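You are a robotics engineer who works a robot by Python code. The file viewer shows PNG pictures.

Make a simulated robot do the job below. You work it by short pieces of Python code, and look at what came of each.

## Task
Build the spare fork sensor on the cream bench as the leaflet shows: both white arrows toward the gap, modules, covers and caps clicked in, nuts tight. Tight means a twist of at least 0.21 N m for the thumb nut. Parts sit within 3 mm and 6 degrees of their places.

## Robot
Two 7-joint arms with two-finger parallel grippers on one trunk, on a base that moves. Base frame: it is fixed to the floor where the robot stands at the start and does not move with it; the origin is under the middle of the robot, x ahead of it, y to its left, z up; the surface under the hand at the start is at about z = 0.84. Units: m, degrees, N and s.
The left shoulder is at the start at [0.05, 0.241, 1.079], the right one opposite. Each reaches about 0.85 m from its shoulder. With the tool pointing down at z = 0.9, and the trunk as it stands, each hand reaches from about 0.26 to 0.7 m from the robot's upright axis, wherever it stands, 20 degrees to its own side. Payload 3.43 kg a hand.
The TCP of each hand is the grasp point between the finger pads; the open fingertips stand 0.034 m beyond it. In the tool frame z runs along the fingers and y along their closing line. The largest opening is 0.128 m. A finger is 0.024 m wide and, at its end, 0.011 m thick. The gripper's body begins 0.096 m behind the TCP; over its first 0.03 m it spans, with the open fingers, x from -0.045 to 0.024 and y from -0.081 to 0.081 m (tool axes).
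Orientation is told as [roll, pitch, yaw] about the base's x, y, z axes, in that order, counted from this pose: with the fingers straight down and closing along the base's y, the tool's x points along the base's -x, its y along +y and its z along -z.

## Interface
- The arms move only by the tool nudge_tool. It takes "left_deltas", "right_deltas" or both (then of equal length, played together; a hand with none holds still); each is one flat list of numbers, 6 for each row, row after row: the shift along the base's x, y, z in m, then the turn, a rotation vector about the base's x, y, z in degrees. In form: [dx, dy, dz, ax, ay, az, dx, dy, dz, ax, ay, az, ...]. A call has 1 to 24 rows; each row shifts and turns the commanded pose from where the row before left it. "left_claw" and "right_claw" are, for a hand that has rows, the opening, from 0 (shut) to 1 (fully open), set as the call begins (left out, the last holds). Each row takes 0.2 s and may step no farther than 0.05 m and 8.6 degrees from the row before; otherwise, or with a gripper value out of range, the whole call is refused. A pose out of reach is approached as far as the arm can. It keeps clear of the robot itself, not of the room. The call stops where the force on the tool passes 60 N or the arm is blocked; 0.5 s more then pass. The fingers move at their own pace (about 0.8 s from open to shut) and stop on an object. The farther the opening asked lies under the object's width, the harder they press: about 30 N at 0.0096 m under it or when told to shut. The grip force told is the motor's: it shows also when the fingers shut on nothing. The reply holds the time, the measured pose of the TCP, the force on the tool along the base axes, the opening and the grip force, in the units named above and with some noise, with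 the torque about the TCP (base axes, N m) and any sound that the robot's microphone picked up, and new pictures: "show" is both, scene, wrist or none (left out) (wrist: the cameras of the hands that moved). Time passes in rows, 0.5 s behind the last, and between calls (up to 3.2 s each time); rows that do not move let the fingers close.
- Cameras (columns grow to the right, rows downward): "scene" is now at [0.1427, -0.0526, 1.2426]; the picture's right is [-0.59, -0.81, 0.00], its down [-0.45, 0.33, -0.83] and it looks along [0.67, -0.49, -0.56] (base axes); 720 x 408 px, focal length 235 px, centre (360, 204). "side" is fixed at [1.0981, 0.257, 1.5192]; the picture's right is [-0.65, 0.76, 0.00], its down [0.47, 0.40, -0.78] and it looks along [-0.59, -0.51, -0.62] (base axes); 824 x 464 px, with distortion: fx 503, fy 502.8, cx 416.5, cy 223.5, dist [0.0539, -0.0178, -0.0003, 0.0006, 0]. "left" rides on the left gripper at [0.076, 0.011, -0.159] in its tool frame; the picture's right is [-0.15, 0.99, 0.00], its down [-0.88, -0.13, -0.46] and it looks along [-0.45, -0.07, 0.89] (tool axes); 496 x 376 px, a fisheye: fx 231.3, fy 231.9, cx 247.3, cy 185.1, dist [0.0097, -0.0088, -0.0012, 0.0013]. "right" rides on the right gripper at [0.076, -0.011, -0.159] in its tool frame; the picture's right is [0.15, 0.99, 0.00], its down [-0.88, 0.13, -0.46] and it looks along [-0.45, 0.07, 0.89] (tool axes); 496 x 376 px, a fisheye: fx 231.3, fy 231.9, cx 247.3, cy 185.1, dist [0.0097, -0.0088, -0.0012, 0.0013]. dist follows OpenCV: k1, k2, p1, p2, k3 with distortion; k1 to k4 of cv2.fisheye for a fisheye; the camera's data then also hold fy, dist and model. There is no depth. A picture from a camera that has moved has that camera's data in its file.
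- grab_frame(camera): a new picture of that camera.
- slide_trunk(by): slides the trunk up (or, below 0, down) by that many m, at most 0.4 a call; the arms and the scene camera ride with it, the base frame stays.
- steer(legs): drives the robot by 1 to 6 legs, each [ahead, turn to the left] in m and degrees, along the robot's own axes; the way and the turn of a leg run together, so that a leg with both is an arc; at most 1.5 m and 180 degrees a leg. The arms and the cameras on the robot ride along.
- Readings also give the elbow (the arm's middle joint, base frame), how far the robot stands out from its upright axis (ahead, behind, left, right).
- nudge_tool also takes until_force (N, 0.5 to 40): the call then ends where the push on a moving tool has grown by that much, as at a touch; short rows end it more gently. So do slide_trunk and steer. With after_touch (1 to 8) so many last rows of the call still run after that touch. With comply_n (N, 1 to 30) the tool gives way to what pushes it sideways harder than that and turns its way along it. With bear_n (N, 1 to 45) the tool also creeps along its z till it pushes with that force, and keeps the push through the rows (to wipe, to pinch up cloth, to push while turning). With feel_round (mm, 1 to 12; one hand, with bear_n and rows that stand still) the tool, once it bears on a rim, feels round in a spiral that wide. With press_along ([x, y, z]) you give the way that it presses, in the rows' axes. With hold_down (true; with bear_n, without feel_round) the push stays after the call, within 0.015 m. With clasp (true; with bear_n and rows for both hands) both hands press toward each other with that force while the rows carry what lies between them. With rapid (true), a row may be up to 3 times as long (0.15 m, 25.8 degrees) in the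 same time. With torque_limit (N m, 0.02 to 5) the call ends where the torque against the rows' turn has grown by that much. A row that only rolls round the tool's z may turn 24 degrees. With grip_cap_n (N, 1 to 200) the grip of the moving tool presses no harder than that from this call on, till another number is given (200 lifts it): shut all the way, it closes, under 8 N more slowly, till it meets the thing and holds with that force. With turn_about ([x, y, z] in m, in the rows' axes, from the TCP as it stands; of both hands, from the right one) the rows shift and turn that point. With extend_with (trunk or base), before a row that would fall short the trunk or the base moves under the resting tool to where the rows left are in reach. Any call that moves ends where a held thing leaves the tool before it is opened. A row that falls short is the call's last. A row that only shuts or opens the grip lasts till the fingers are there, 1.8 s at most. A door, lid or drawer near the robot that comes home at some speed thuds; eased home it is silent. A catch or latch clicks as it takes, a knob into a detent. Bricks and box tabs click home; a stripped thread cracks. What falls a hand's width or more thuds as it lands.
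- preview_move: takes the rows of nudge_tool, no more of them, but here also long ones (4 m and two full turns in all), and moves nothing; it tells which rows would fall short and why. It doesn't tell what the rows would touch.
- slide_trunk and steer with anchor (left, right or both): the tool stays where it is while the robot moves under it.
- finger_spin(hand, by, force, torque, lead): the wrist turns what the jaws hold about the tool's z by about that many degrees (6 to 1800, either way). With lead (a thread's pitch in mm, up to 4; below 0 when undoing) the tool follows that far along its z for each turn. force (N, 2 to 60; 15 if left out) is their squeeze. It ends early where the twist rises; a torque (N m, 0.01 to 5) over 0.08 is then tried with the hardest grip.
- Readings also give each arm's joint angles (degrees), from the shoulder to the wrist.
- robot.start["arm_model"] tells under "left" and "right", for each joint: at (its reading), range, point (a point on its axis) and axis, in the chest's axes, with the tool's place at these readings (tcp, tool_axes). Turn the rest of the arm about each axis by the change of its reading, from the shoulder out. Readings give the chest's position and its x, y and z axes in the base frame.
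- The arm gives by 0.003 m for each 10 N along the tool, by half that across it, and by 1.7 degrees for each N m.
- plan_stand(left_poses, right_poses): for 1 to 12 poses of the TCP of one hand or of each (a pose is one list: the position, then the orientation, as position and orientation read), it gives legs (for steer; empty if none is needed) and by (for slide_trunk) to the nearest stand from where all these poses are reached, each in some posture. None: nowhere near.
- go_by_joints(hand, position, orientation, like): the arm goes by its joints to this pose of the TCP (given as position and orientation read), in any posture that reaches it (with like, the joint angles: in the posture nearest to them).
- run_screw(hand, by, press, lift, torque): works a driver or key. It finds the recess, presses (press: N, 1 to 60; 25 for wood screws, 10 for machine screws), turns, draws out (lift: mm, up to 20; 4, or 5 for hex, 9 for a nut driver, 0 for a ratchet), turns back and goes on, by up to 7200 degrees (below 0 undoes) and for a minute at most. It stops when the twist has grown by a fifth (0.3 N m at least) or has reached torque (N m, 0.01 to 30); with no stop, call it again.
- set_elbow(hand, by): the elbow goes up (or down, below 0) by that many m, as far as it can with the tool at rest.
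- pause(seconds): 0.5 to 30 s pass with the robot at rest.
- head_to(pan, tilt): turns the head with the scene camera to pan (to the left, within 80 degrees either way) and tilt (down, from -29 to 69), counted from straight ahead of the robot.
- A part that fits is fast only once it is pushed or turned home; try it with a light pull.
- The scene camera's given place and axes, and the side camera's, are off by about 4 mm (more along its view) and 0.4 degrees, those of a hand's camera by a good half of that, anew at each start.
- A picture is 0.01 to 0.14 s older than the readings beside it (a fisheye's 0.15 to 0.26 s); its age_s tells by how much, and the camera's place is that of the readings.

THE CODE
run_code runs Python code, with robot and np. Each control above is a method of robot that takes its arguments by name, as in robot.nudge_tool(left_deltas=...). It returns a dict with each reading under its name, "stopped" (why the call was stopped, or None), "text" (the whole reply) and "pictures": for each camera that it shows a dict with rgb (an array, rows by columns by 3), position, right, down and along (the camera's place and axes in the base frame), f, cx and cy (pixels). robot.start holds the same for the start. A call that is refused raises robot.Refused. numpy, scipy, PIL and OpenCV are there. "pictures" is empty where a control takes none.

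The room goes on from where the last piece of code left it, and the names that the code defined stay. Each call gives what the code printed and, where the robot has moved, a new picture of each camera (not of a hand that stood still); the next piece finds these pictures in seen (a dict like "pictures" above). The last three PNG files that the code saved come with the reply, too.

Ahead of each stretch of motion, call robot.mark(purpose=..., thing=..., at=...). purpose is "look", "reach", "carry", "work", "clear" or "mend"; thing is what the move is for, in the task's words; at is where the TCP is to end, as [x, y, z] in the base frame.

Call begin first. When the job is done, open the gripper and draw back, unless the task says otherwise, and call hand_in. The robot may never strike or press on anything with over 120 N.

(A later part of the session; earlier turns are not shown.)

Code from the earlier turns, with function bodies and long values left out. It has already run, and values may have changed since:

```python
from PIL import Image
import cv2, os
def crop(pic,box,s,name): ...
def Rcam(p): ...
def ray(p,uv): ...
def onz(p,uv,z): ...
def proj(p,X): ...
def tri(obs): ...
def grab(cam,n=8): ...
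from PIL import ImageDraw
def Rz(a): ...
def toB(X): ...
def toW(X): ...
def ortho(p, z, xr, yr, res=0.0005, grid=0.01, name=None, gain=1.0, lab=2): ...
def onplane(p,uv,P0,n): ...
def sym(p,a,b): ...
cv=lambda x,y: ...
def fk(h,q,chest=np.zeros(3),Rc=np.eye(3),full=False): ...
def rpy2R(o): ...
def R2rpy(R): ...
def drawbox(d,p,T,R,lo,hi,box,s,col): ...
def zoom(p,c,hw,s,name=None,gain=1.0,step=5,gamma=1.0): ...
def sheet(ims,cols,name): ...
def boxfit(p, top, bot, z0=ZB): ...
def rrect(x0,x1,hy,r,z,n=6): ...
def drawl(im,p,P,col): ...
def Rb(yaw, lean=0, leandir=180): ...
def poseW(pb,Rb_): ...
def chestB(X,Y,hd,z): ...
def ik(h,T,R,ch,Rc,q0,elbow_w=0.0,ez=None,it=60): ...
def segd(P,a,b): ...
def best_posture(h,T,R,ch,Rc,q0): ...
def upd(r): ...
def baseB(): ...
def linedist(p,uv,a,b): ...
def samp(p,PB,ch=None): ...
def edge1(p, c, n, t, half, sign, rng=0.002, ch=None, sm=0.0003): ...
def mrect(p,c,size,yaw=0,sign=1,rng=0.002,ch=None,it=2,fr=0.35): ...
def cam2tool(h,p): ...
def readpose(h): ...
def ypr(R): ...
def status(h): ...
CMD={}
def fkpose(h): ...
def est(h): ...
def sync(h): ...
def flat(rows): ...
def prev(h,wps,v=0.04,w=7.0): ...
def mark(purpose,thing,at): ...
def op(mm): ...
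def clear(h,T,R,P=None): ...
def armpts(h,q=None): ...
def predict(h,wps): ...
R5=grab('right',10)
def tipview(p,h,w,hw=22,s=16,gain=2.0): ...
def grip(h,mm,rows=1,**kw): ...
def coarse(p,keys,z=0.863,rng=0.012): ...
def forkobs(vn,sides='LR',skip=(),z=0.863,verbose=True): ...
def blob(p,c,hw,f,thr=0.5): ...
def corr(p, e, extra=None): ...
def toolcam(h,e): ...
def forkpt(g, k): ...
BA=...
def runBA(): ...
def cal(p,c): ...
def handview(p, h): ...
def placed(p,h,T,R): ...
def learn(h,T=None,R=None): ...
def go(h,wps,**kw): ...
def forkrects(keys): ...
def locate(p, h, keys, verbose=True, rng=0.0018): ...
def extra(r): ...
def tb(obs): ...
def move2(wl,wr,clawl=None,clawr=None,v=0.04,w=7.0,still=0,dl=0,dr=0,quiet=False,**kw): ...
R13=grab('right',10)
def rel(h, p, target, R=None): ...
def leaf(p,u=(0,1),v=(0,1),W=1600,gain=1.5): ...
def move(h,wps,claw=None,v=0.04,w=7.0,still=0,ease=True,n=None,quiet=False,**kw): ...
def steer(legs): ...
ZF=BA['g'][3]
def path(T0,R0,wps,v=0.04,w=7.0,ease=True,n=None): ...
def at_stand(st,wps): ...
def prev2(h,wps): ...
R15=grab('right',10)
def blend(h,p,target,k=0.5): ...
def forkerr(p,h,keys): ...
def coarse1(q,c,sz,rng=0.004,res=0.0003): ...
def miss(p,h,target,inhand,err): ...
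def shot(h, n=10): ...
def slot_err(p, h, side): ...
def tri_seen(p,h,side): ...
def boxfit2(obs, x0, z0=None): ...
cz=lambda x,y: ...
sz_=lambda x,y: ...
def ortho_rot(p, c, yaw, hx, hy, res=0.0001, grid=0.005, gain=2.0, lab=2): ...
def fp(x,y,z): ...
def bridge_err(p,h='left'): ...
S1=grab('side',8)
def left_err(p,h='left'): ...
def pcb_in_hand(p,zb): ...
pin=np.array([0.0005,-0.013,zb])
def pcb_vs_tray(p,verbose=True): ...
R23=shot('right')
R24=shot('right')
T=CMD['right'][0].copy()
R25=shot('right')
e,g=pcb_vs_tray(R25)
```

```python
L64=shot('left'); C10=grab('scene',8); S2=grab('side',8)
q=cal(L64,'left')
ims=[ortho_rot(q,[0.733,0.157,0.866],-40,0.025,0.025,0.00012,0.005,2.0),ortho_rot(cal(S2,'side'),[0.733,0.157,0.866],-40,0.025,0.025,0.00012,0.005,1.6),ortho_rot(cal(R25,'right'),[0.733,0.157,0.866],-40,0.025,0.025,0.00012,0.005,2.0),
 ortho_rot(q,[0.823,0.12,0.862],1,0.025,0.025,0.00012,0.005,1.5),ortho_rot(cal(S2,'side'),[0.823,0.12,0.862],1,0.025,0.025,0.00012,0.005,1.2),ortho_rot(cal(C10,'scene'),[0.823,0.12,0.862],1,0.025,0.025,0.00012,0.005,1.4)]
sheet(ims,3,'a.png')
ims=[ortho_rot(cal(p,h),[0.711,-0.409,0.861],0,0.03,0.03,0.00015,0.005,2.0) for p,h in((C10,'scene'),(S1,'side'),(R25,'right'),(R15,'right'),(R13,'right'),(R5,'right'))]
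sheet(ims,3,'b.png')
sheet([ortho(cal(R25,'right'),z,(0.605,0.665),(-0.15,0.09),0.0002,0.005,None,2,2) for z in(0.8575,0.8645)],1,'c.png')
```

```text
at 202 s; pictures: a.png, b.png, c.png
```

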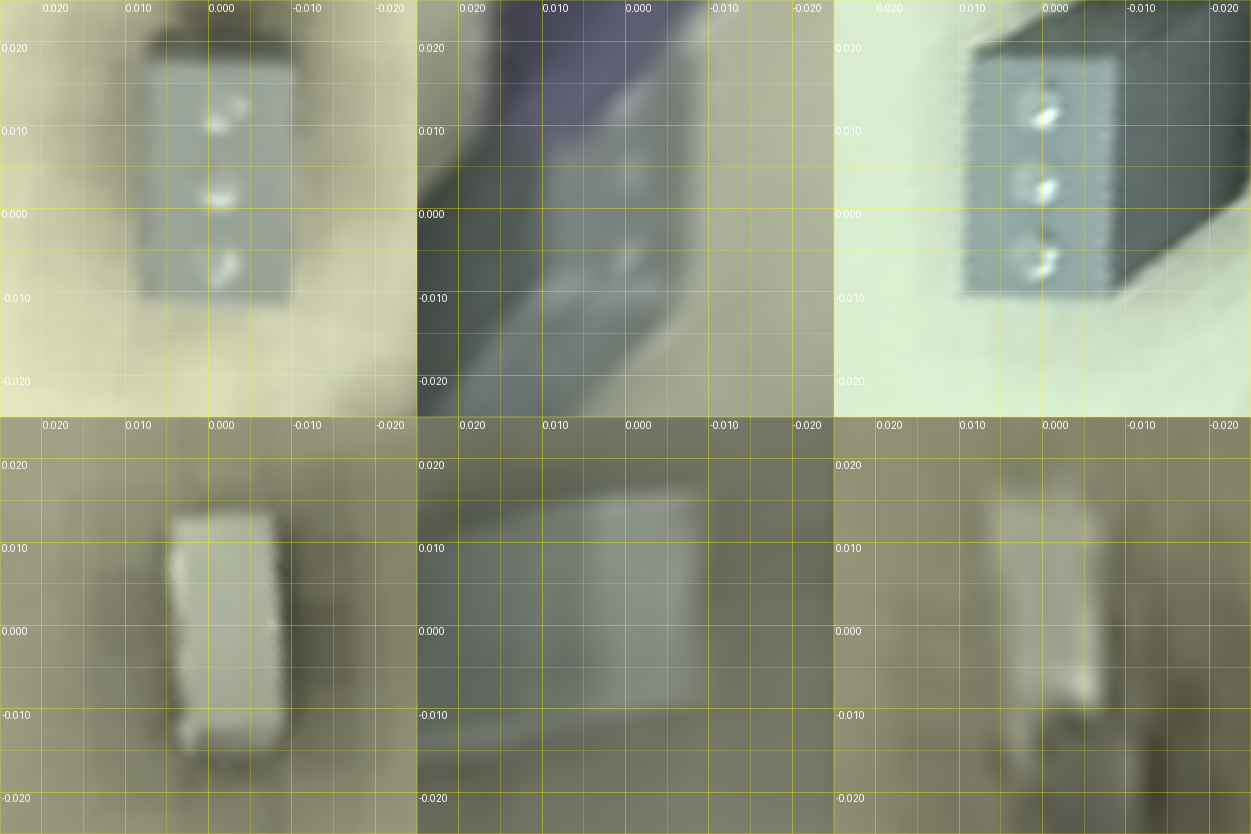

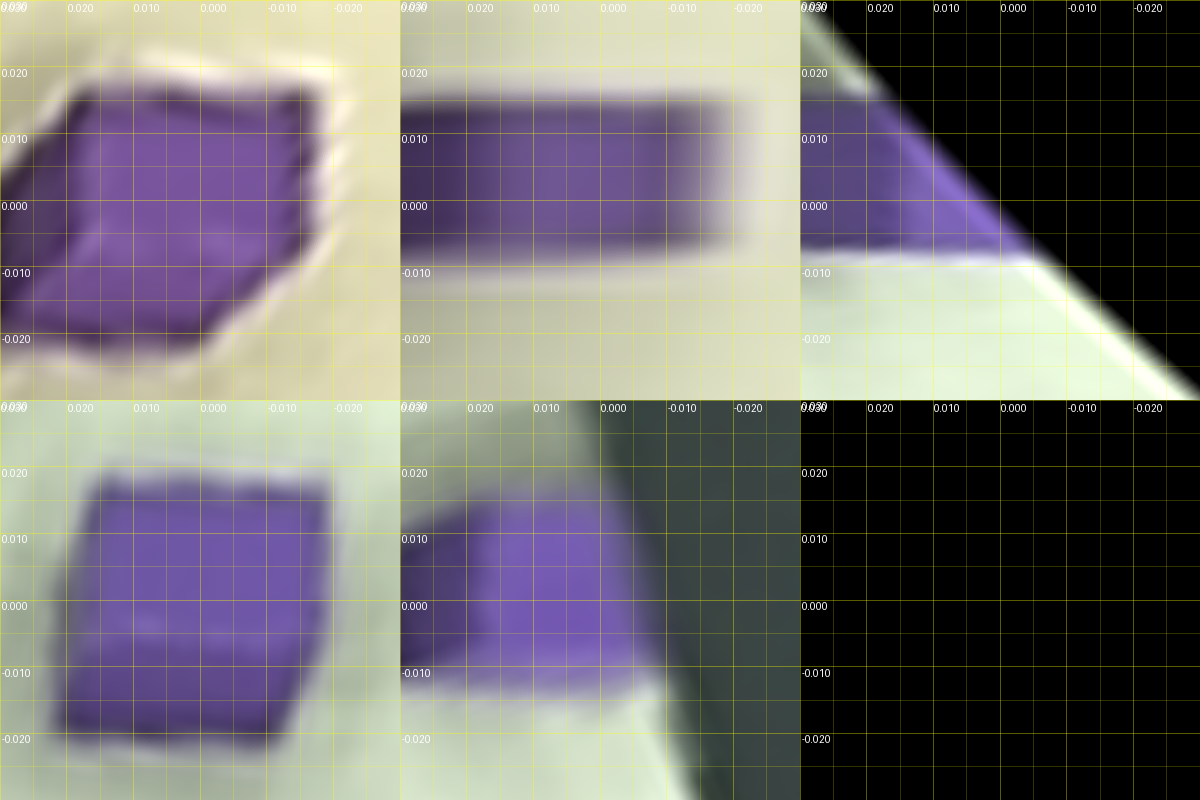

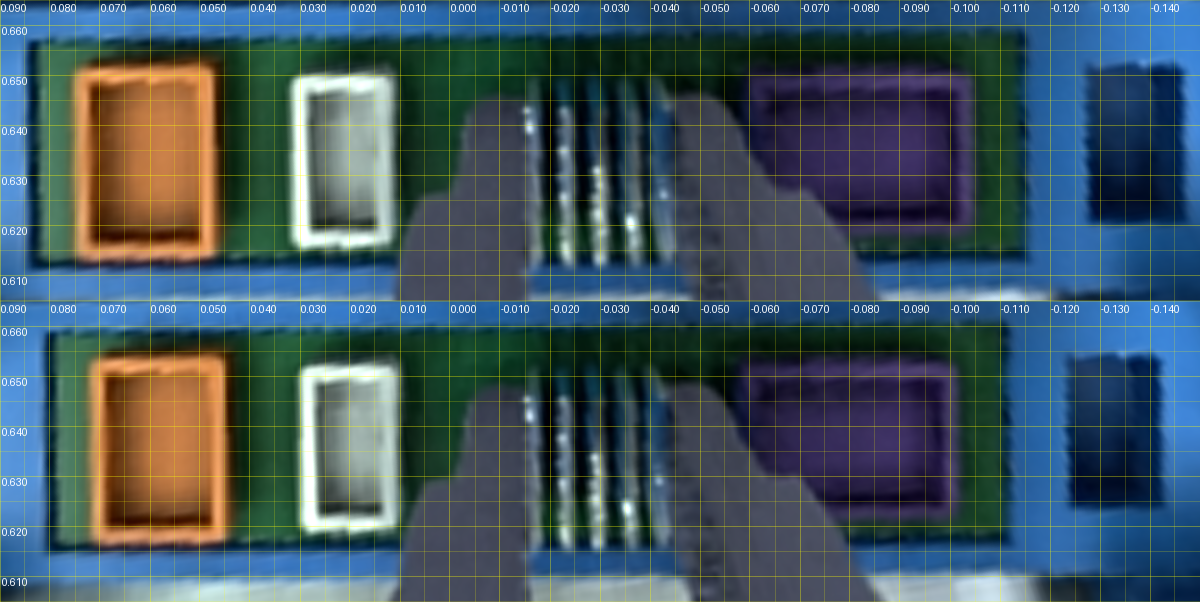

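```python
CMD['right']=(np.r_[T[:2]+[0,0.0007],0.9014],Rb(-179.27)); T=CMD['right'][0].copy()
mark('clear','main board',[T[0],T[1],0.95])
r=grip('right',34)
wr=[([T[0],T[1],0.945],None),([0.645,-0.09,0.965],None),([0.70,-0.36,0.955],Rb(-181)),([0.7155,-0.4085,0.925],None)]
wl=[([0.7351,0.1543,0.925],Rb(47.7)),([0.7351,0.1543,0.912],None)]
predict('right',[([0.645,-0.09,0.965],Rb(180)),([0.68,-0.27,0.96],Rb(180)),([0.70,-0.36,0.955],Rb(-181)),([0.7155,-0.4085,0.925],Rb(179)),([0.7155,-0.4085,0.885],Rb(179))])
predict('left',[([0.728,0.17,0.94],Rb(95)),([0.7351,0.1543,0.8875],Rb(47.7)),([0.637,-0.135,0.90],Rb(90.6))])
mark('reach','grey terminal block',[0.7351,0.1543,0.8875])
r=move2(wl,wr,clawl=op(42),v=0.04,w=8,still=1,dl=1)
L65=shot('left'); R26=shot('right')
sheet([ortho_rot(cal(L65,'left'),[0.7351,0.1543,0.866],-42.3,0.03,0.03,0.00012,0.005,2.0),ortho_rot(cal(R26,'right'),[0.7155,-0.4085,0.862],0,0.03,0.03,0.00012,0.005,2.0)],2,'a.png')
print(cam2tool('left',L65)[0],cam2tool('right',R26)[0])
```

```text
right read [636.4 -28.8 900.9] [   0.1   -0.1 -179.2] cam [637.9 -28.6 901.7] [   0.19   -0.07 -179.36] w 34.0 grip 0.0 F [ 0.3 -0.4 -1. ] M [ 0.03 -0.01  0.01] q [93.5, 3.0, -111.2, 81.4, -83.1, 69.9, 65.9] elb [ 0.504 -0.28   1.239]
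[ 0.645 -0.09   0.965] [ 100.   14. -108.   88.  -79.   75.   61.] 0.0 [ 0.488 -0.335  1.276] {'body': (161, 369), 'motor': (182, 393), 'cam': 133, 'wrist': 214, 'forearm': 252}
[ 0.68 -0.27  0.96] [ 100.   34. -111.   83.  -80.   76.   37.] 0.0 [ 0.434 -0.429  1.267] {'body': (129, 334), 'motor': (149, 358), 'cam': 99, 'wrist': 181, 'forearm': 220}
[ 0.7   -0.36   0.955] [  98.   38. -111.   72.  -79.   77.   22.] 0.0 [ 0.419 -0.447  1.256] {'body': (108, 313), 'motor': (129, 338), 'cam': 81, 'wrist': 162, 'forearm': 200}
[ 0.716 -0.408  0.925] [  93.   37. -111.   59.  -78.   75.   11.] 0.0 [ 0.426 -0.442  1.235] {'body': (79, 297), 'motor': (105, 322), 'cam': 60, 'wrist': 142, 'forearm': 178}
[ 0.716 -0.408  0.885] [  89.   35. -111.   56.  -78.   71.   10.] 0.0 [ 0.431 -0.436  1.215] {'body': (59, 297), 'motor': (86, 322), 'cam': 43, 'wrist': 123, 'forearm': 159}
[0.728 0.17  0.94 ] [  97.   43. -109.   91.  -85.   75.  -29.] 0.0 [0.551 0.401 1.25 ] {'body': (100, 241), 'motor': (138, 290), 'cam': 121, 'wrist': 170, 'forearm': 201}
[0.735 0.154 0.888] [  91.   39. -110.   86.  -88.   70.  -76.] 0.0 [0.563 0.379 1.224] {'body': (48, 237), 'motor': (96, 258), 'cam': 143, 'wrist': 136, 'forearm': 165}
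[ 0.637 -0.135  0.9  ] [  89.   -5. -107.   68.  -85.   74.   -8.] 0.0 [0.576 0.148 1.216] {'body': (98, 334), 'motor': (139, 381), 'cam': 184, 'wrist': 188, 'forearm': 227}
cmd [735.1 154.3 912. ] [ 0.   0.  47.7] rows 15
left read [735.1 154.2 912. ] [ 0.4 -0.3 47.3] cam [734.5 153.4 911.8] [ 0.4  -0.3  47.35] w 42.5 grip 0.0 F [-0.8  0.2 -0.3] M [-0.   -0.01 -0.02] q [92.4, 39.3, -107.8, 86.9, -87.4, 74.4, -76.0] elb [0.562 0.381 1.232]
cmd [ 715.5 -408.5  925. ] [  0.   0. 179.] rows 15
right read [ 716.  -409.9  924.8] [  0.    0.  179.4] cam [ 717.9 -407.9  925.8] [ -0.02   0.02 179.29] w 34.0 grip 0.1 F [-1.  -0.4  0. ] M [ 0.01 -0.    0.01] q [93.0, 36.9, -110.4, 59.0, -78.1, 75.5, 11.0] elb [ 0.426 -0.443  1.232]
[0.7348 0.1538 0.9119] [ 0.717  -0.4089  0.9253]
at 206 s; pictures: scene, right, left, side, a.png
```

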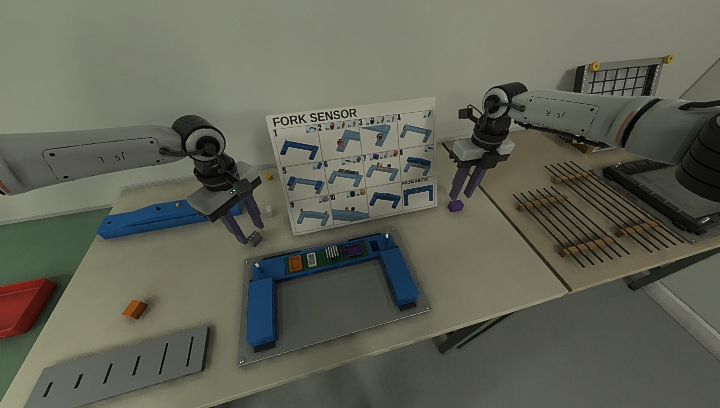

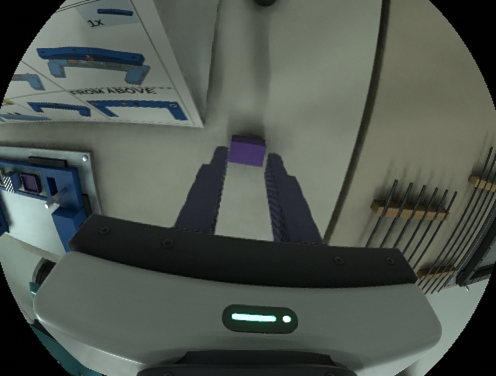

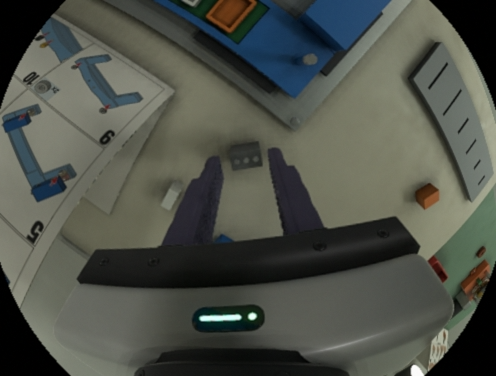

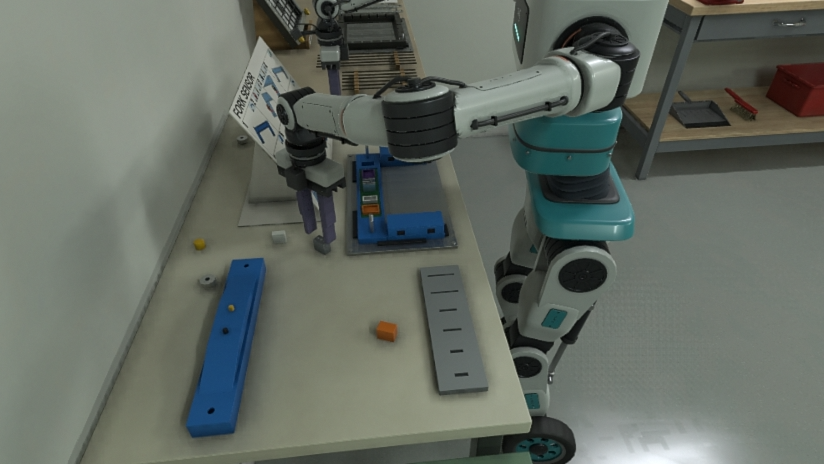

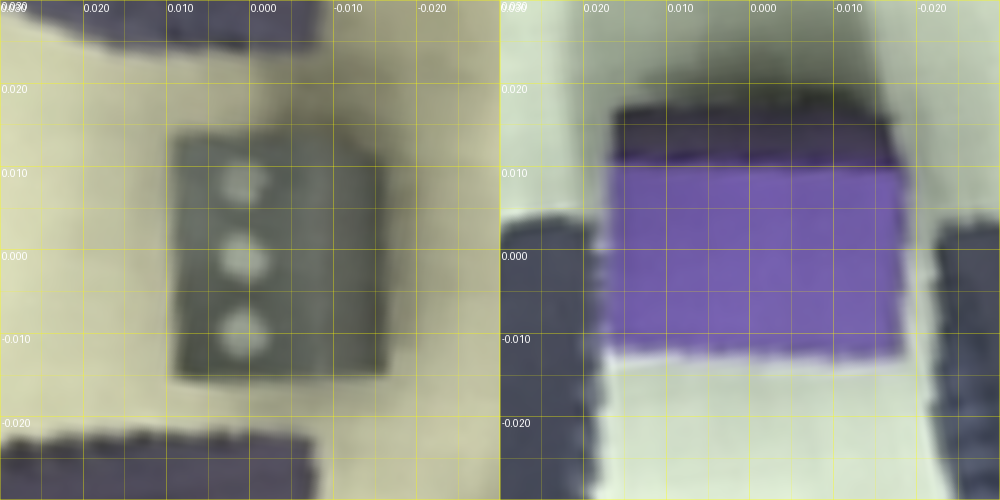

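```python
r=move2([([0.7349,0.1555,0.90],Rb(47.9)),([0.7349,0.1555,0.8875],None)],[([0.7135,-0.409,0.908],Rb(178.6)),([0.7135,-0.409,0.885],None)],clawl=op(40),clawr=op(47),v=0.013,quiet=True)
r=upd(robot.nudge_tool(left_deltas=[0]*6,right_deltas=[0]*6,left_claw=op(15),right_claw=op(21))); print(extra(r)); status('left'); status('right')
L66=shot('left'); R27=shot('right'); Tl=est('left')[0]; Tr=est('right')[0]; print(Tl,Tr)
hl=handview(L66,'left'); hr=handview(R27,'right')
sheet([ortho(hl,0.866-Tl[2],(-0.025,0.025),(-0.03,0.03),0.0001,0.005,None,2.5,2),ortho(hr,0.862-Tr[2],(-0.025,0.025),(-0.03,0.03),0.0001,0.005,None,2,2),ortho(hl,0.839-Tl[2],(-0.025,0.025),(-0.03,0.03),0.0001,0.005,None,2.5,2),ortho(hr,0.839-Tr[2],(-0.025,0.025),(-0.03,0.03),0.0001,0.005,None,2,2)],2,'a.png')
```

```text
[]
left read [734.  154.8 886.2] [ 0.3 -0.4 47.7] cam [734.4 154.3 886.3] [ 0.26 -0.44 47.67] w 28.8 grip 30.5 F [ 0.6 -0.1  0.3] M [ 0.    0.04 -0.03] q [89.9, 39.0, -108.6, 86.3, -89.2, 71.7, -75.3] elb [0.561 0.381 1.218]
right read [ 714.6 -409.4  885.2] [  0.    0.  178.9] cam [ 714.5 -407.7  884.3] [  0.09  -0.07 178.72] w 34.8 grip 30.0 F [-0.3  0.4  0. ] M [-0.02 -0.01 -0.01] q [88.7, 36.0, -110.6, 57.4, -79.0, 71.6, 11.1] elb [ 0.429 -0.441  1.213]
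[0.7342 0.1546 0.8863] [ 0.7146 -0.4085  0.8848]
at 209 s; pictures: scene, right, left, side, a.png
```

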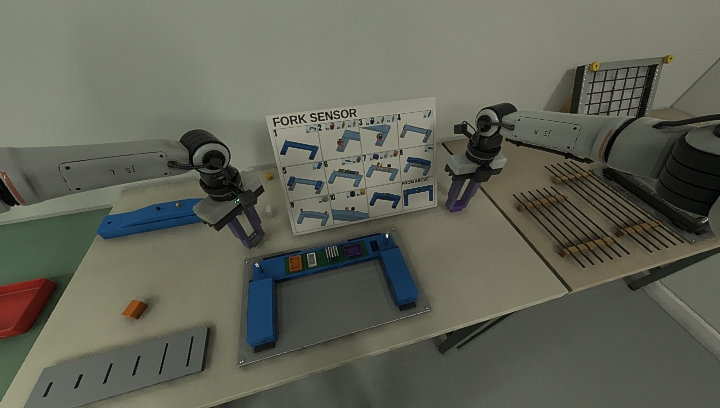

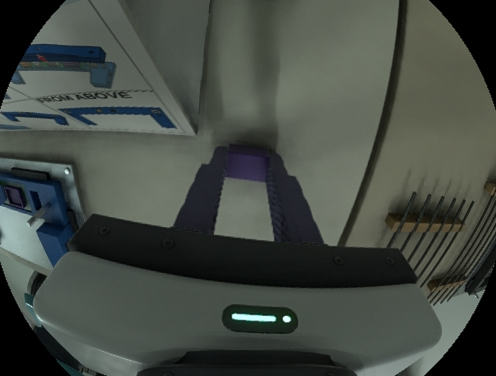

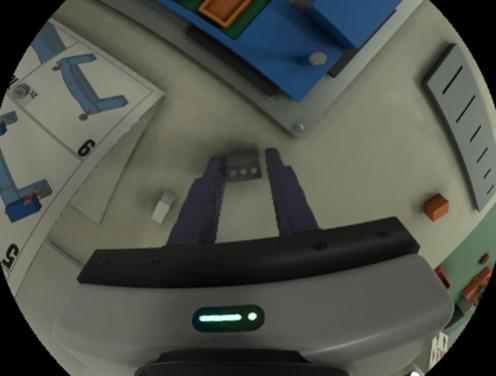

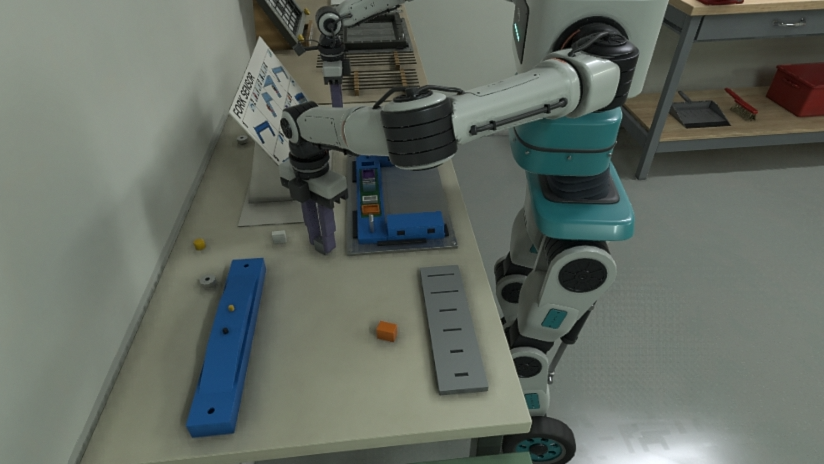

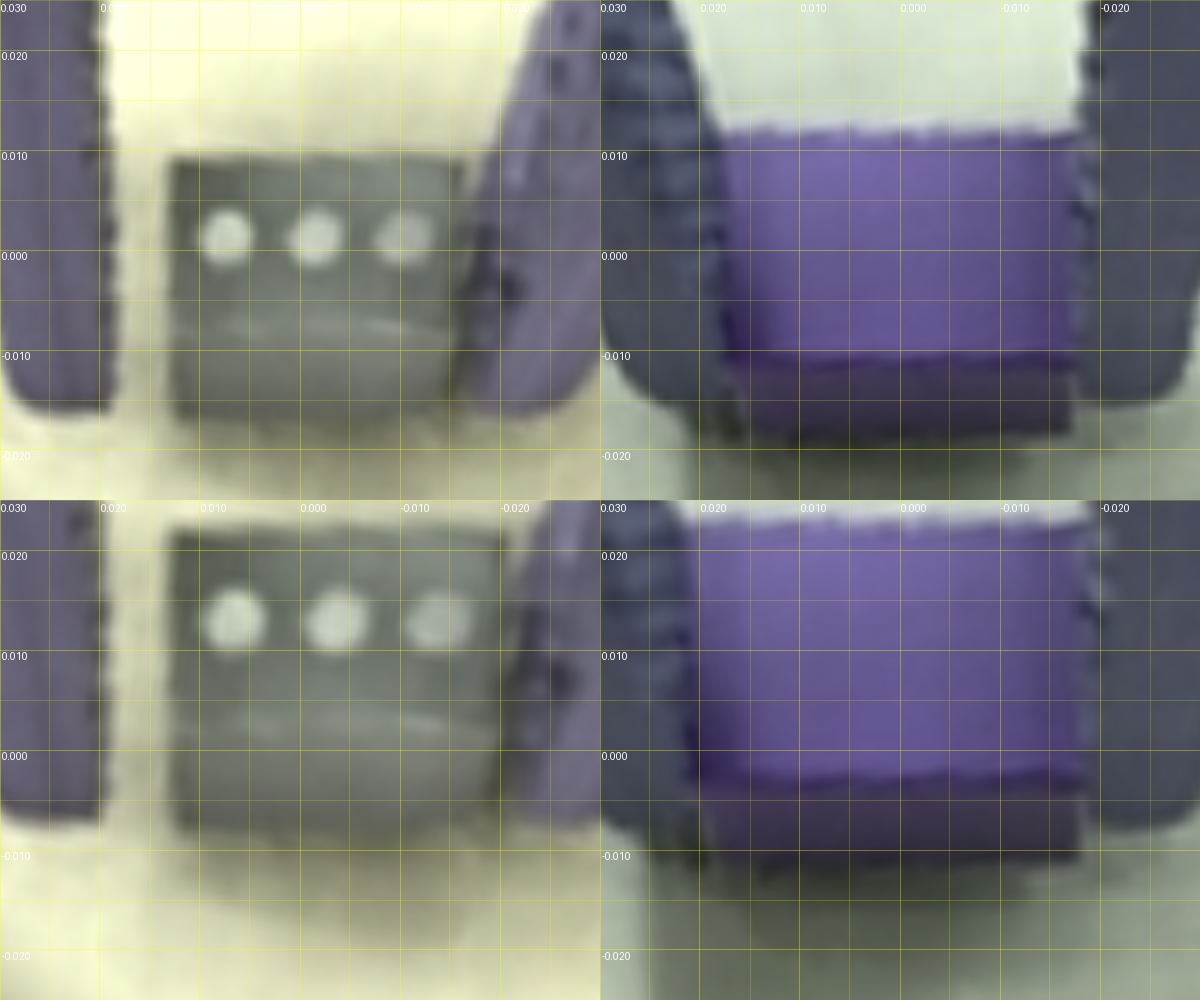

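```python
gp=forkpt(BA['g'],'gy')+[0,-0.0007,0]; print(gp)
tg=gp[:2]-Rz(np.radians(90.7))[:2,:2]@[0.0007,0.0]
mark('carry','grey terminal block',[tg[0],tg[1],0.8976])
wps=[([0.7345,0.155,0.905],None),([0.715,0.14,0.94],Rb(53)),([0.655,0.06,0.955],Rb(70)),([0.638,-0.10,0.95],Rb(90.7)),([tg[0],tg[1],0.935],None),([tg[0],tg[1],0.9112],None)]
r=move('left',wps,v=0.04,still=3)
L67=shot('left'); hl=handview(L67,'left'); T,R=est('left')
zt=0.866-Tl[2]; zbm=0.839-Tl[2]
sheet([ortho(hl,z,(-0.03,0.025),(-0.03,0.03),0.0001,0.005,None,2.5,2) for z in(zt,zbm,ZF-T[2])]+[zoom(L67,(243,155),(30,27),10,gain=2.5)],2,'a.png')
```

```text
[ 0.6369 -0.1361  0.8603]
cmd [ 636.9 -136.8  911.2] [ 0.   0.  90.7] rows 14
left read [ 635.5 -136.1  912.2] [-0.  -0.2 90.4] cam [ 635.5 -136.2  912.2] [-0.07 -0.27 90.43] w 28.8 grip 30.0 F [ 0.7  0.3 -1.2] M [ 0.01 -0.01  0.06] q [89.8, -4.8, -105.2, 68.4, -84.5, 75.9, -7.4] elb [0.574 0.146 1.221]
at 212 s; pictures: scene, left, side, a.png
```

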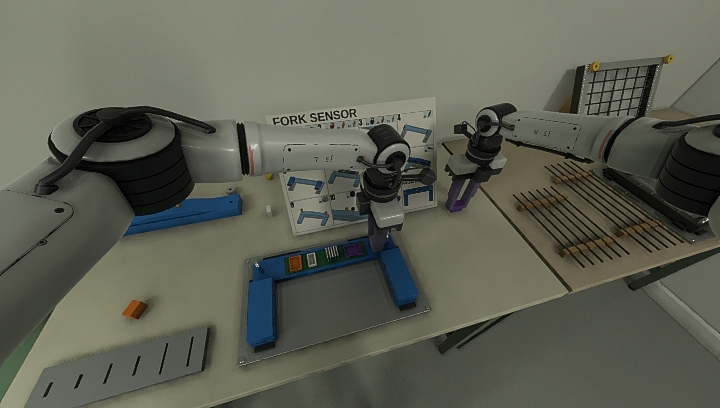

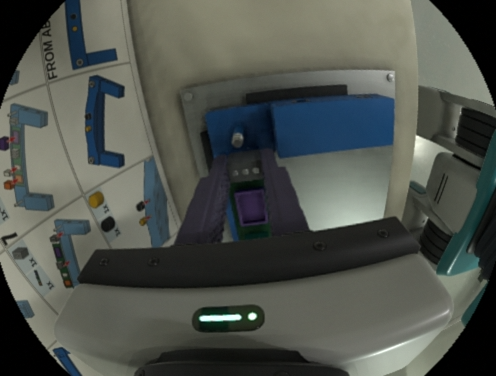

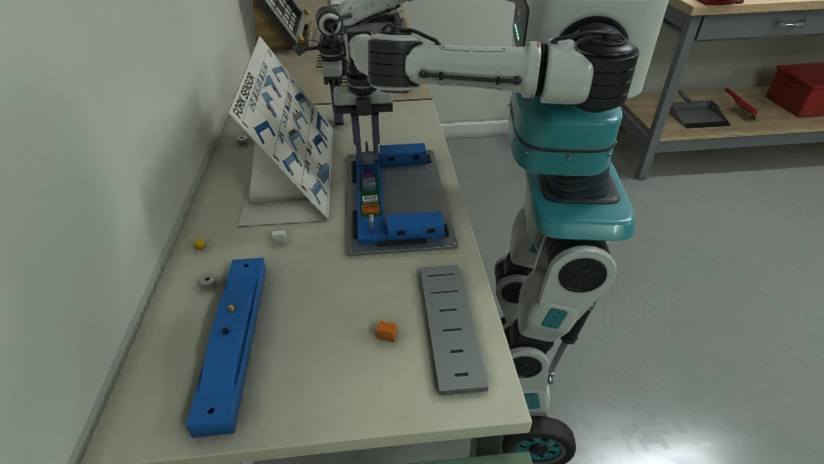

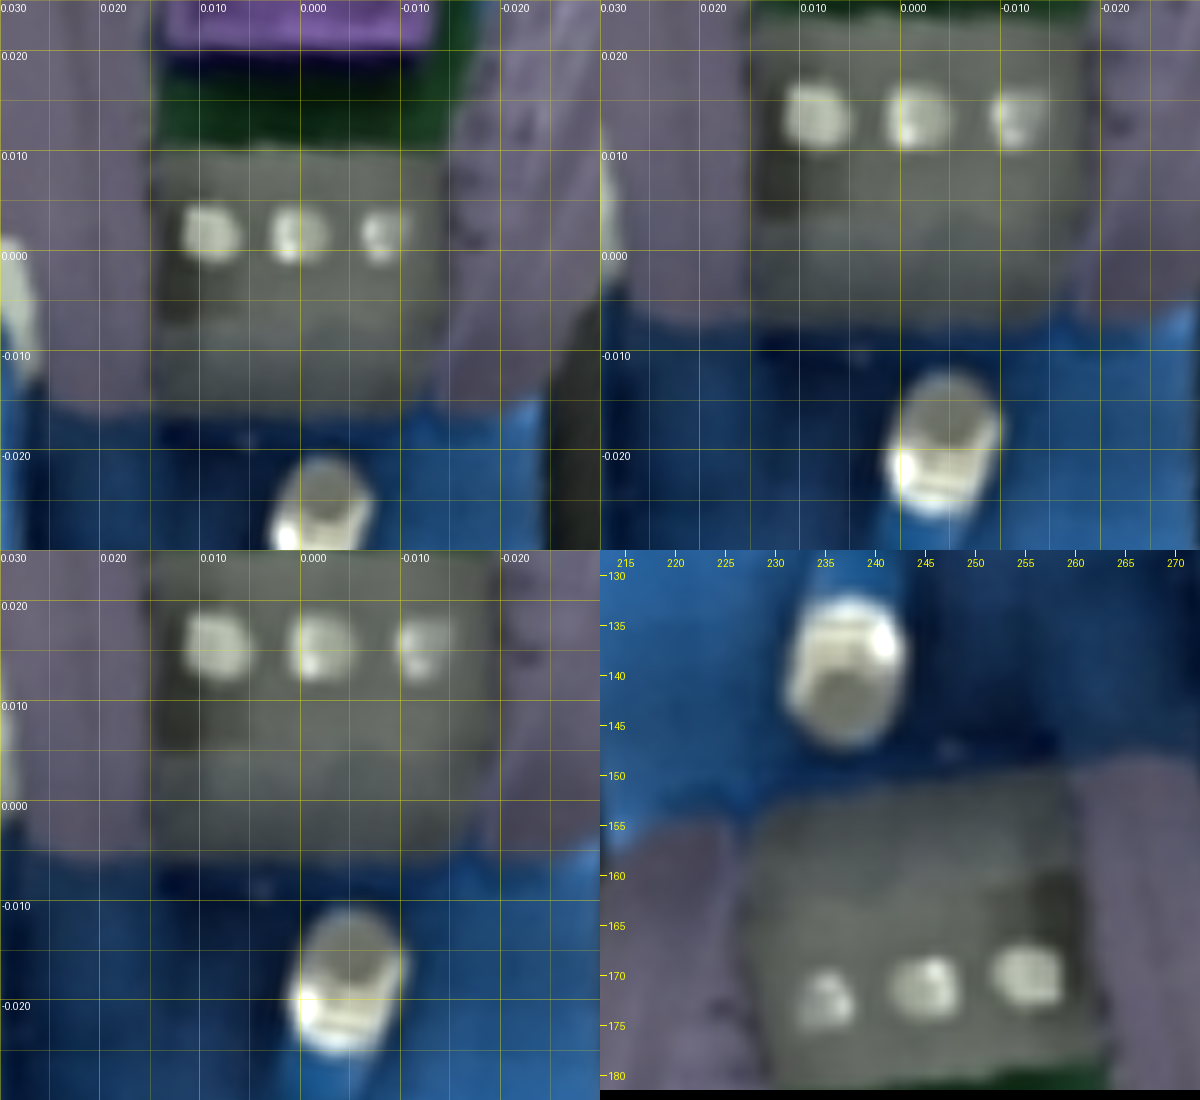

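```python
gin=np.array([0.00125,0.0003,zbm])
def grey_err(p):
    q=cal(p,'left'); fy=np.radians(0.65); ex=Rz(fy)@[1.,0,0]; ey=Rz(fy)@[0,1.,0]; g=forkpt(BA['g'],'gy')
    ou=[-edge1(q,g+ex*x-ey*0.0493,-ey,ex,0.004,-1,0.003,[-.7,0,1])[0] for x in(-0.02,0,0.02)]
    bk=[edge1(q,g+ex*0.029+ey*y,ex,ey,0.004,-1,0.003,[-.7,0,1])[0] for y in(-0.042,-0.03,-0.02)]
    pk=[-edge1(q,g+ex*x-ey*0.0095,-ey,ex,0.004,1,0.0025,[0,.3,.7])[0] for x in(-0.01,-0.004)]
    pl=-edge1(q,g-ex*0.0155-ey*0.0085,-ex,ey,0.0005,1,0.0025,[0,.3,.7])[0]
    for n,v in(('outer(y)',ou),('back(x)',bk),('pocket near(y)',pk),('pocket front(x)',[pl])): print(n,(np.array(v)*1e3).round(2))
    print(ypr(cam2tool('left',p)[1]))
    return np.array([np.mean(bk),np.mean(ou),0]),g
e,g=grey_err(L67); miss(L67,'left',g,gin,e)
q=cal(L67,'left'); ortho(q,ZF,(0.60,0.675),(-0.195,-0.125),0.00008,0.005,'a.png',4,2)
```

```text
outer(y) [-0.75 -1.14 -0.82]
back(x) [0.09 0.42 0.34]
pocket near(y) [-2.53 -2.82]
pocket front(x) [-0.14]
[-0.03 -0.23 90.41]
to go [ 1.97 -1.6  -4.64]
at 212 s; pictures: a.png
```

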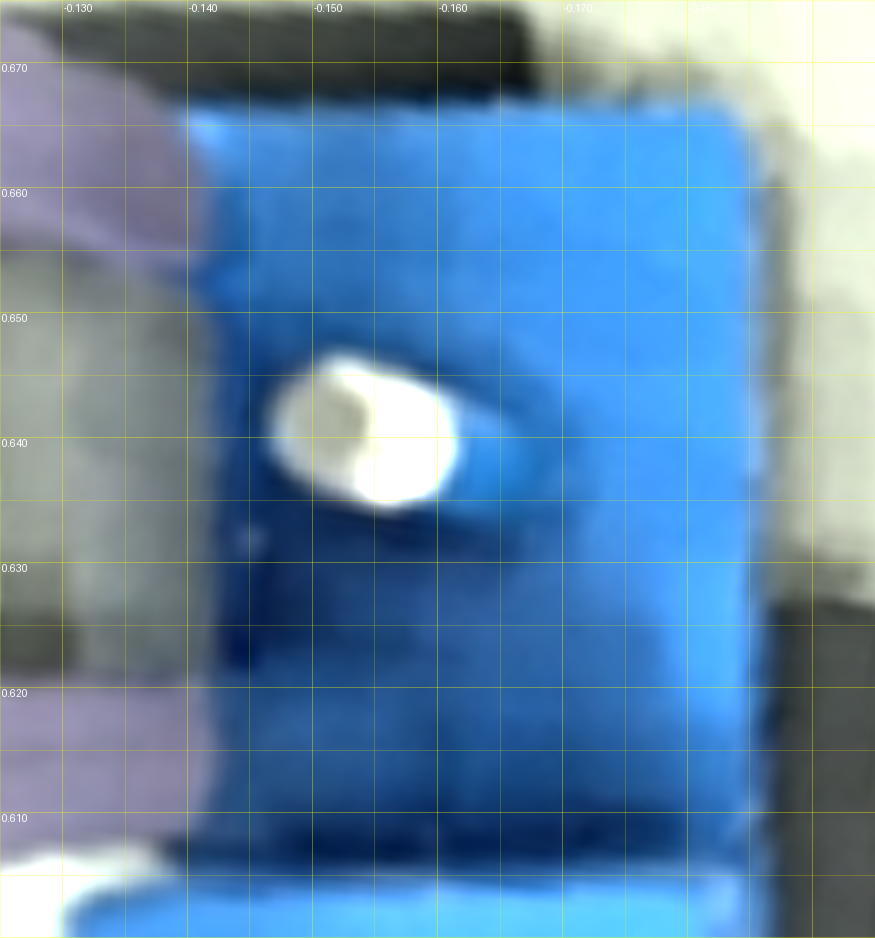

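```python
T=CMD['left'][0].copy()
r=move('left',[(T+[0.0012,-0.0012,-0.002],Rb(90.85))],v=0.002,still=3,ease=False)
L68=shot('left'); e,g=grey_err(L68); d=miss(L68,'left',g,gin,e+[-0.00015,0,0])
q=cal(L68,'left'); ortho(q,ZF,(0.60,0.675),(-0.195,-0.125),0.00012,0.005,'a.png',4,2)
```

```text
cmd [ 638.1 -138.   909.2] [ 0.    0.   90.85] rows 5
left read [ 637.2 -136.7  908.9] [-0.  -0.2 90.4] cam [ 637.2 -138.   909.5] [-0.05 -0.24 90.34] w 28.8 grip 29.8 F [ 0.3 -0.   0. ] M [ 0.    0.04 -0.02] q [89.4, -5.2, -105.3, 67.5, -84.6, 75.8, -7.8] elb [0.576 0.148 1.217]
outer(y) [-0.45 -0.72  0.12]
back(x) [0.47 0.67 0.64]
pocket near(y) [-2.45 -2.32]
pocket front(x) [0.54]
[-0.03 -0.22 90.37]
to go [ 0.47  0.15 -1.66]
at 213 s; pictures: scene, side, a.png
```

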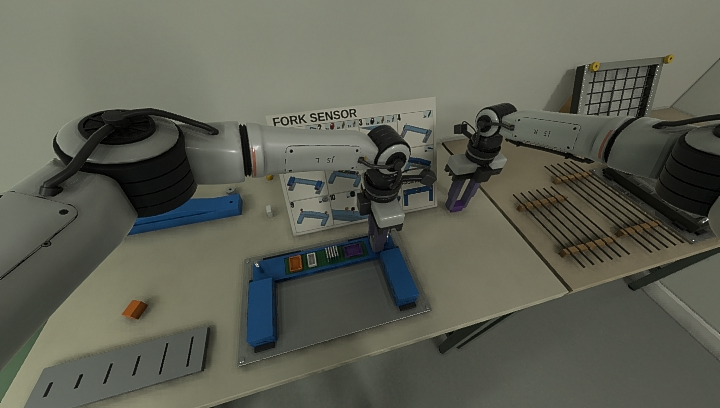

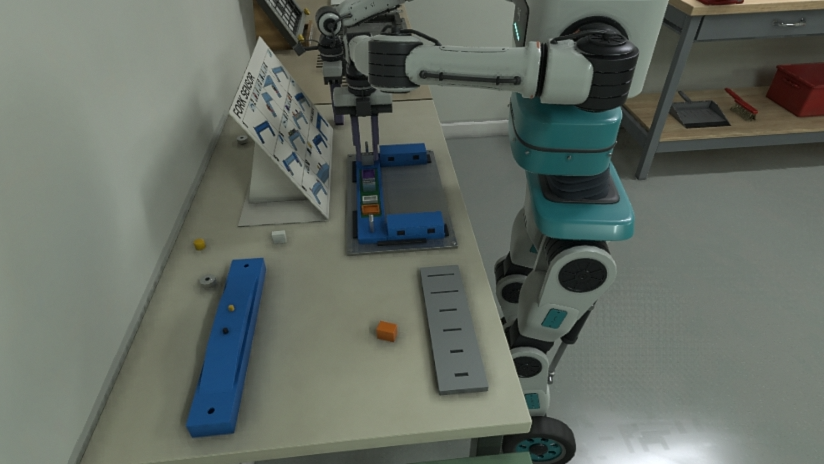

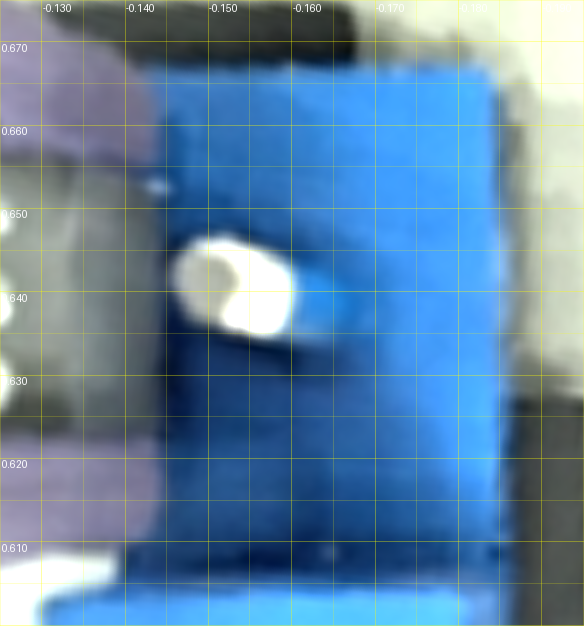

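```python
def down(h,dxy,dz,force,R=None,v=0.002,first=0.0008):
    T=CMD[h][0].copy(); R=CMD[h][1] if R is None else R
    r=move(h,[(T+[dxy[0],dxy[1],-first],R),(T+[dxy[0],dxy[1],-dz],None)],v=v,ease=False,until_force=force)
    if r['stopped']: CMD[h]=(np.r_[T[:2]+dxy[:2],est(h)[0][2]],R)
    return r
r=down('left',np.array([0.0003,0.0]),0.015,7)
L69=shot('left'); e,g=grey_err(L69); d=miss(L69,'left',g,gin,e+[-0.00015,0,0])
sheet([zoom(L69,(243,155),(30,27),10,gain=2.5),zoom(grab('scene'),(378,243),(30,27),10,gain=2.5)],2,'a.png')
```

```text
["stopped in row 8 (left hand): the force on the tool changed by as much as was asked; the commanded pose now lies on the row's line, as far along as the tool got"]
cmd [ 637.3 -137.   899.9] [-0.05 -0.17 90.37] rows 8
left read [ 636.9 -137.2  900.2] [-0.  -0.2 90.4] cam [ 637.6 -136.8  899.5] [-0.11 -0.14 90.34] w 28.8 grip 29.5 F [-0.2 -0.1 -0.3] M [-0.03  0.02  0.02] q [88.4, -5.3, -105.9, 67.0, -85.2, 75.0, -8.0] elb [0.576 0.146 1.214]
outer(y) [-1.07 -1.04 -0.09]
back(x) [0.23 0.48 0.52]
pocket near(y) [-2.65 -2.69]
pocket front(x) [1.25]
[-0.05 -0.17 90.37]
to go [ 0.17 -0.49  7.69]
at 215 s; pictures: scene, left, side, a.png
```

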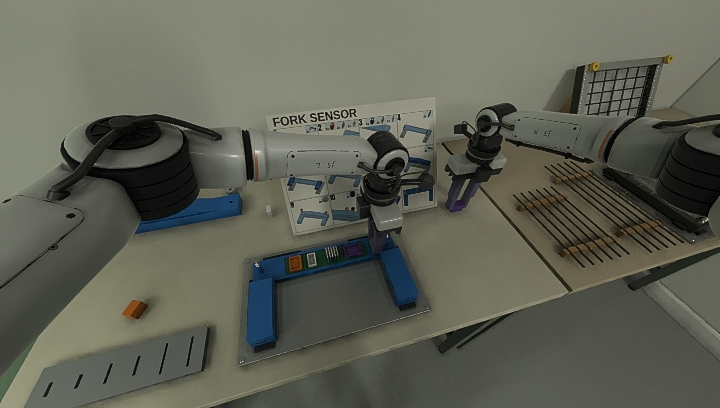

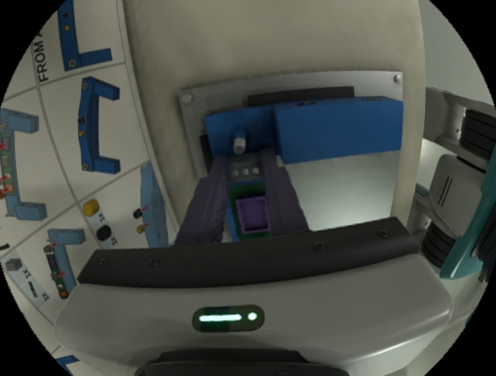

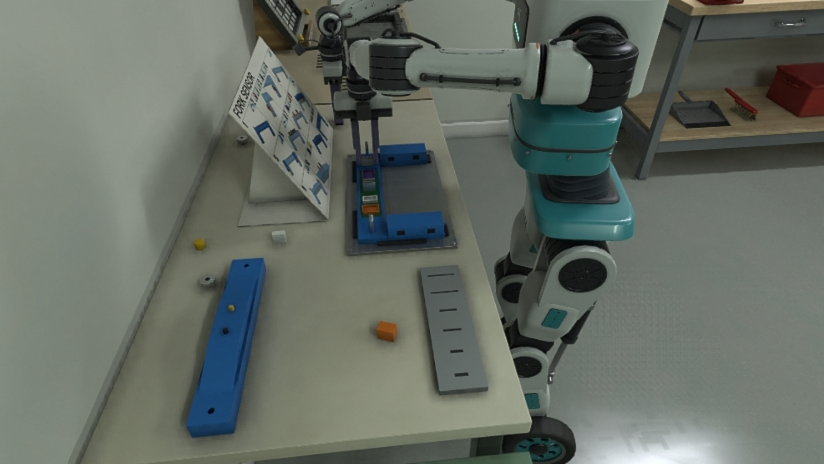

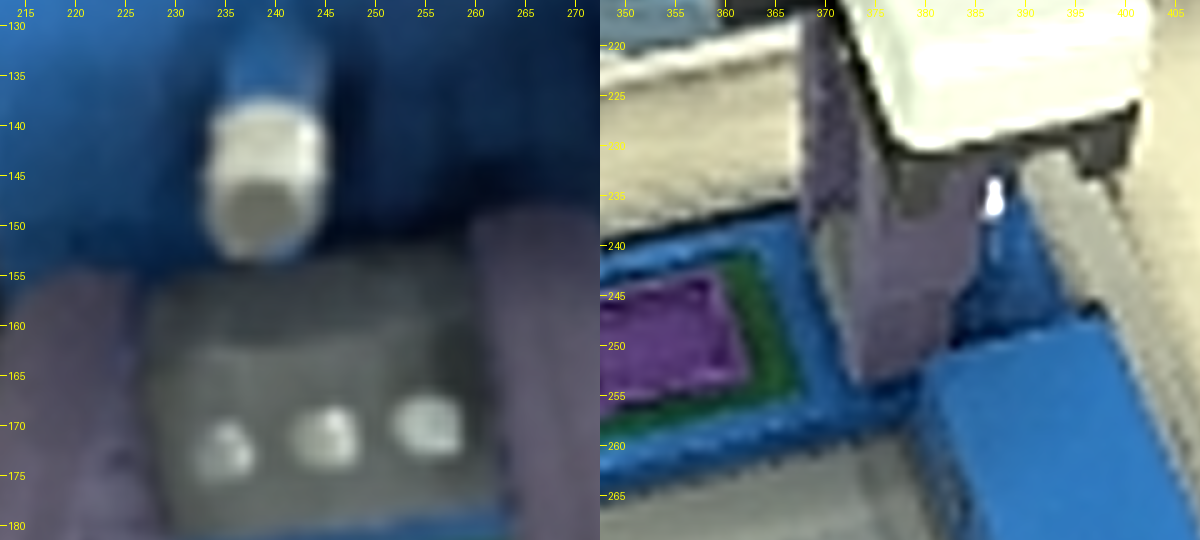

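```python
mark('work','grey terminal block',CMD['left'][0])
CMD['left']=(CMD['left'][0],Rb(90.85))
r=down('left',np.array([-0.0005,0.0004]),0.010,15,v=0.003)
S3=grab('side',8); T,R=est('left')
q=cal(S3,'side')
# view in the vertical plane through the fingers' near (+Y) faces
def vview(q,Y,xr,zr,res=0.0002,gain=2.0):
    xs=np.arange(xr[1],xr[0],-res); zs=np.arange(zr[1],zr[0],-res); XX,ZZ=np.meshgrid(xs,zs)
    uv=proj(q,toW(np.stack([XX,np.full_like(XX,Y),ZZ],-1).reshape(-1,3))).reshape(len(zs),len(xs),2).astype(np.float32)
    im=Image.fromarray(np.clip(cv2.remap(q['rgbf'].astype(np.float32),uv[...,0],uv[...,1],cv2.INTER_CUBIC)*gain,0,255).astype(np.uint8)); d=ImageDraw.Draw(im,'RGBA')
    for x in np.arange(np.ceil(xr[0]*100),xr[1]*100)/100: c=(xr[1]-x)/res; d.line([(c,0),(c,im.height)],fill=(255,255,0,70)); d.text((c,0),'%.2f'%x)
    for z in np.arange(np.ceil(zr[0]*100),zr[1]*100)/100: c=(zr[1]-z)/res; d.line([(0,c),(im.width,c)],fill=(255,255,0,70)); d.text((0,c),'%.2f'%z)
    return im
vview(q,T[1]+0.012,(0.58,0.69),(0.85,1.0)).save('a.png'); print(T)
```

```text
["stopped in row 4 (left hand): the force on the tool changed by as much as was asked; the commanded pose now lies on the row's line, as far along as the tool got"]
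cmd [ 637.2 -137.2  899.8] [-0.06 -0.11 90.38] rows 4
left read [ 636.8 -137.3  900.2] [ 0.  -0.1 90.4] cam [ 637.6 -137.   899.5] [-0.12 -0.13 90.36] w 28.8 grip 29.5 F [-0.4  0.2  1.1] M [ 0.04 -0.01 -0.02] q [88.4, -5.3, -105.9, 67.0, -85.3, 75.1, -8.0] elb [0.576 0.146 1.214]
[ 0.6372 -0.1372  0.8998]
at 216 s; pictures: scene, side, a.png
```

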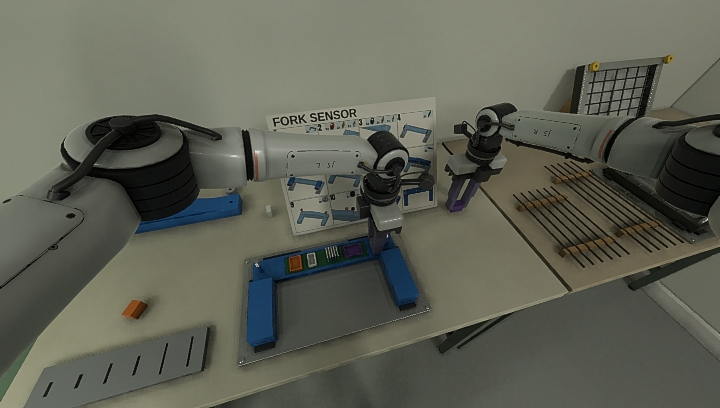

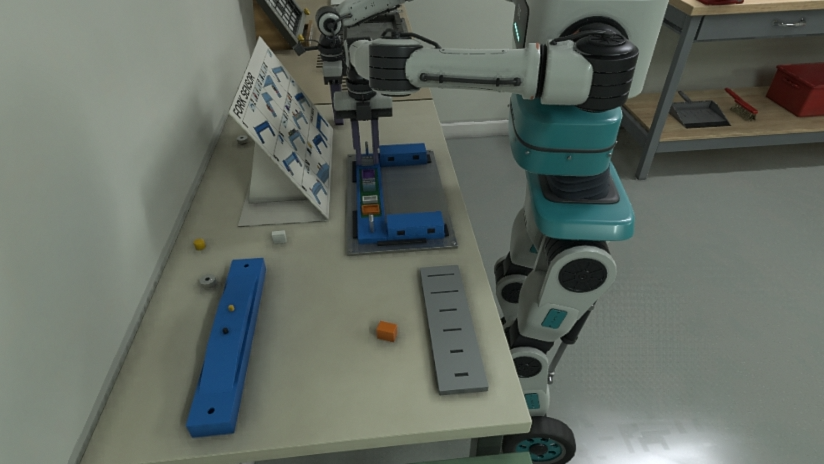

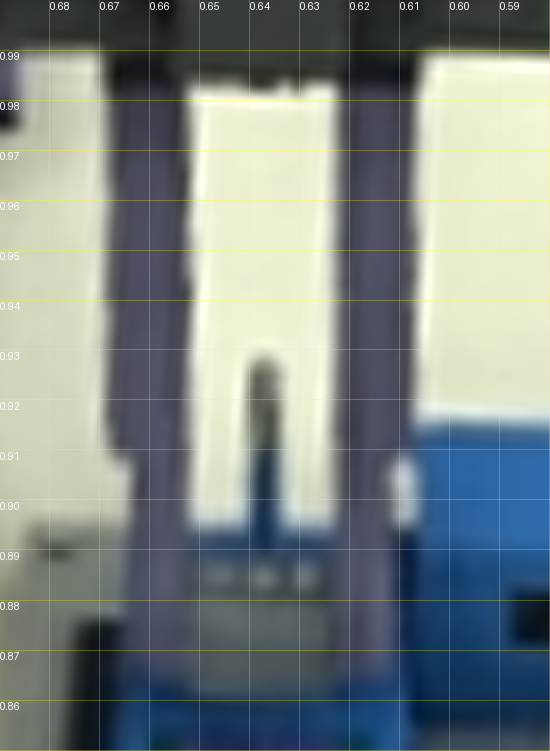

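```python
Rw=Rb(94,20,94); wc=np.array([0.8237,0.118,0.857]); Tw=wc-Rw[:,2]*0.029; print(Tw)
T=CMD['left'][0].copy()
wl=[([T[0],T[1],0.945],None),([0.645,0.02,0.965],Rb(92,6,94)),([0.72,0.145,0.955],Rw),(Tw+[-0.02,0.012,0.045],None),(Tw+[0,0.006,0.028],None)]
rows,pq=path(*CMD['left'],wl,0.02,7)
print([min(v if np.isscalar(v) else v[0] for v in clear('left',a,b).values()) for a,b in pq])
predict('left',[(Tw+[0,0.006,0.028],Rw),(Tw,Rw),([0.6355,0.03,0.905],Rb(90.6,20,90.6))])
prev('left',wl+[(Tw,None)])
```

```text
[0.823  0.1279 0.8843]
[105, 116, 121, 123, 125, 126, 126, 126, 126, 125, 124, 121, 116, 111, 109, 111, 114, 116, 111, 104, 99, 96, 81, 64, 58]
[0.823 0.134 0.912] [  87.   36. -103.   62.  -68.   64.  -57.] 0.0 [0.568 0.366 1.206] {'body': (84, 149), 'motor': (106, 197), 'cam': 58, 'wrist': 132, 'forearm': 169}
[0.823 0.128 0.884] [  84.   34. -103.   59.  -68.   61.  -58.] 0.0 [0.57  0.357 1.191] {'body': (77, 149), 'motor': (99, 197), 'cam': 44, 'wrist': 124, 'forearm': 158}
[0.636 0.03  0.905] [  89.   40. -108.  108.  -92.   53.  -13.] 0.0 [0.558 0.387 1.216] {'body': (99, 336), 'motor': (139, 383), 'cam': 198, 'wrist': 190, 'forearm': 230}
every row is in reach
at 216 s; pictures: scene, side
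```

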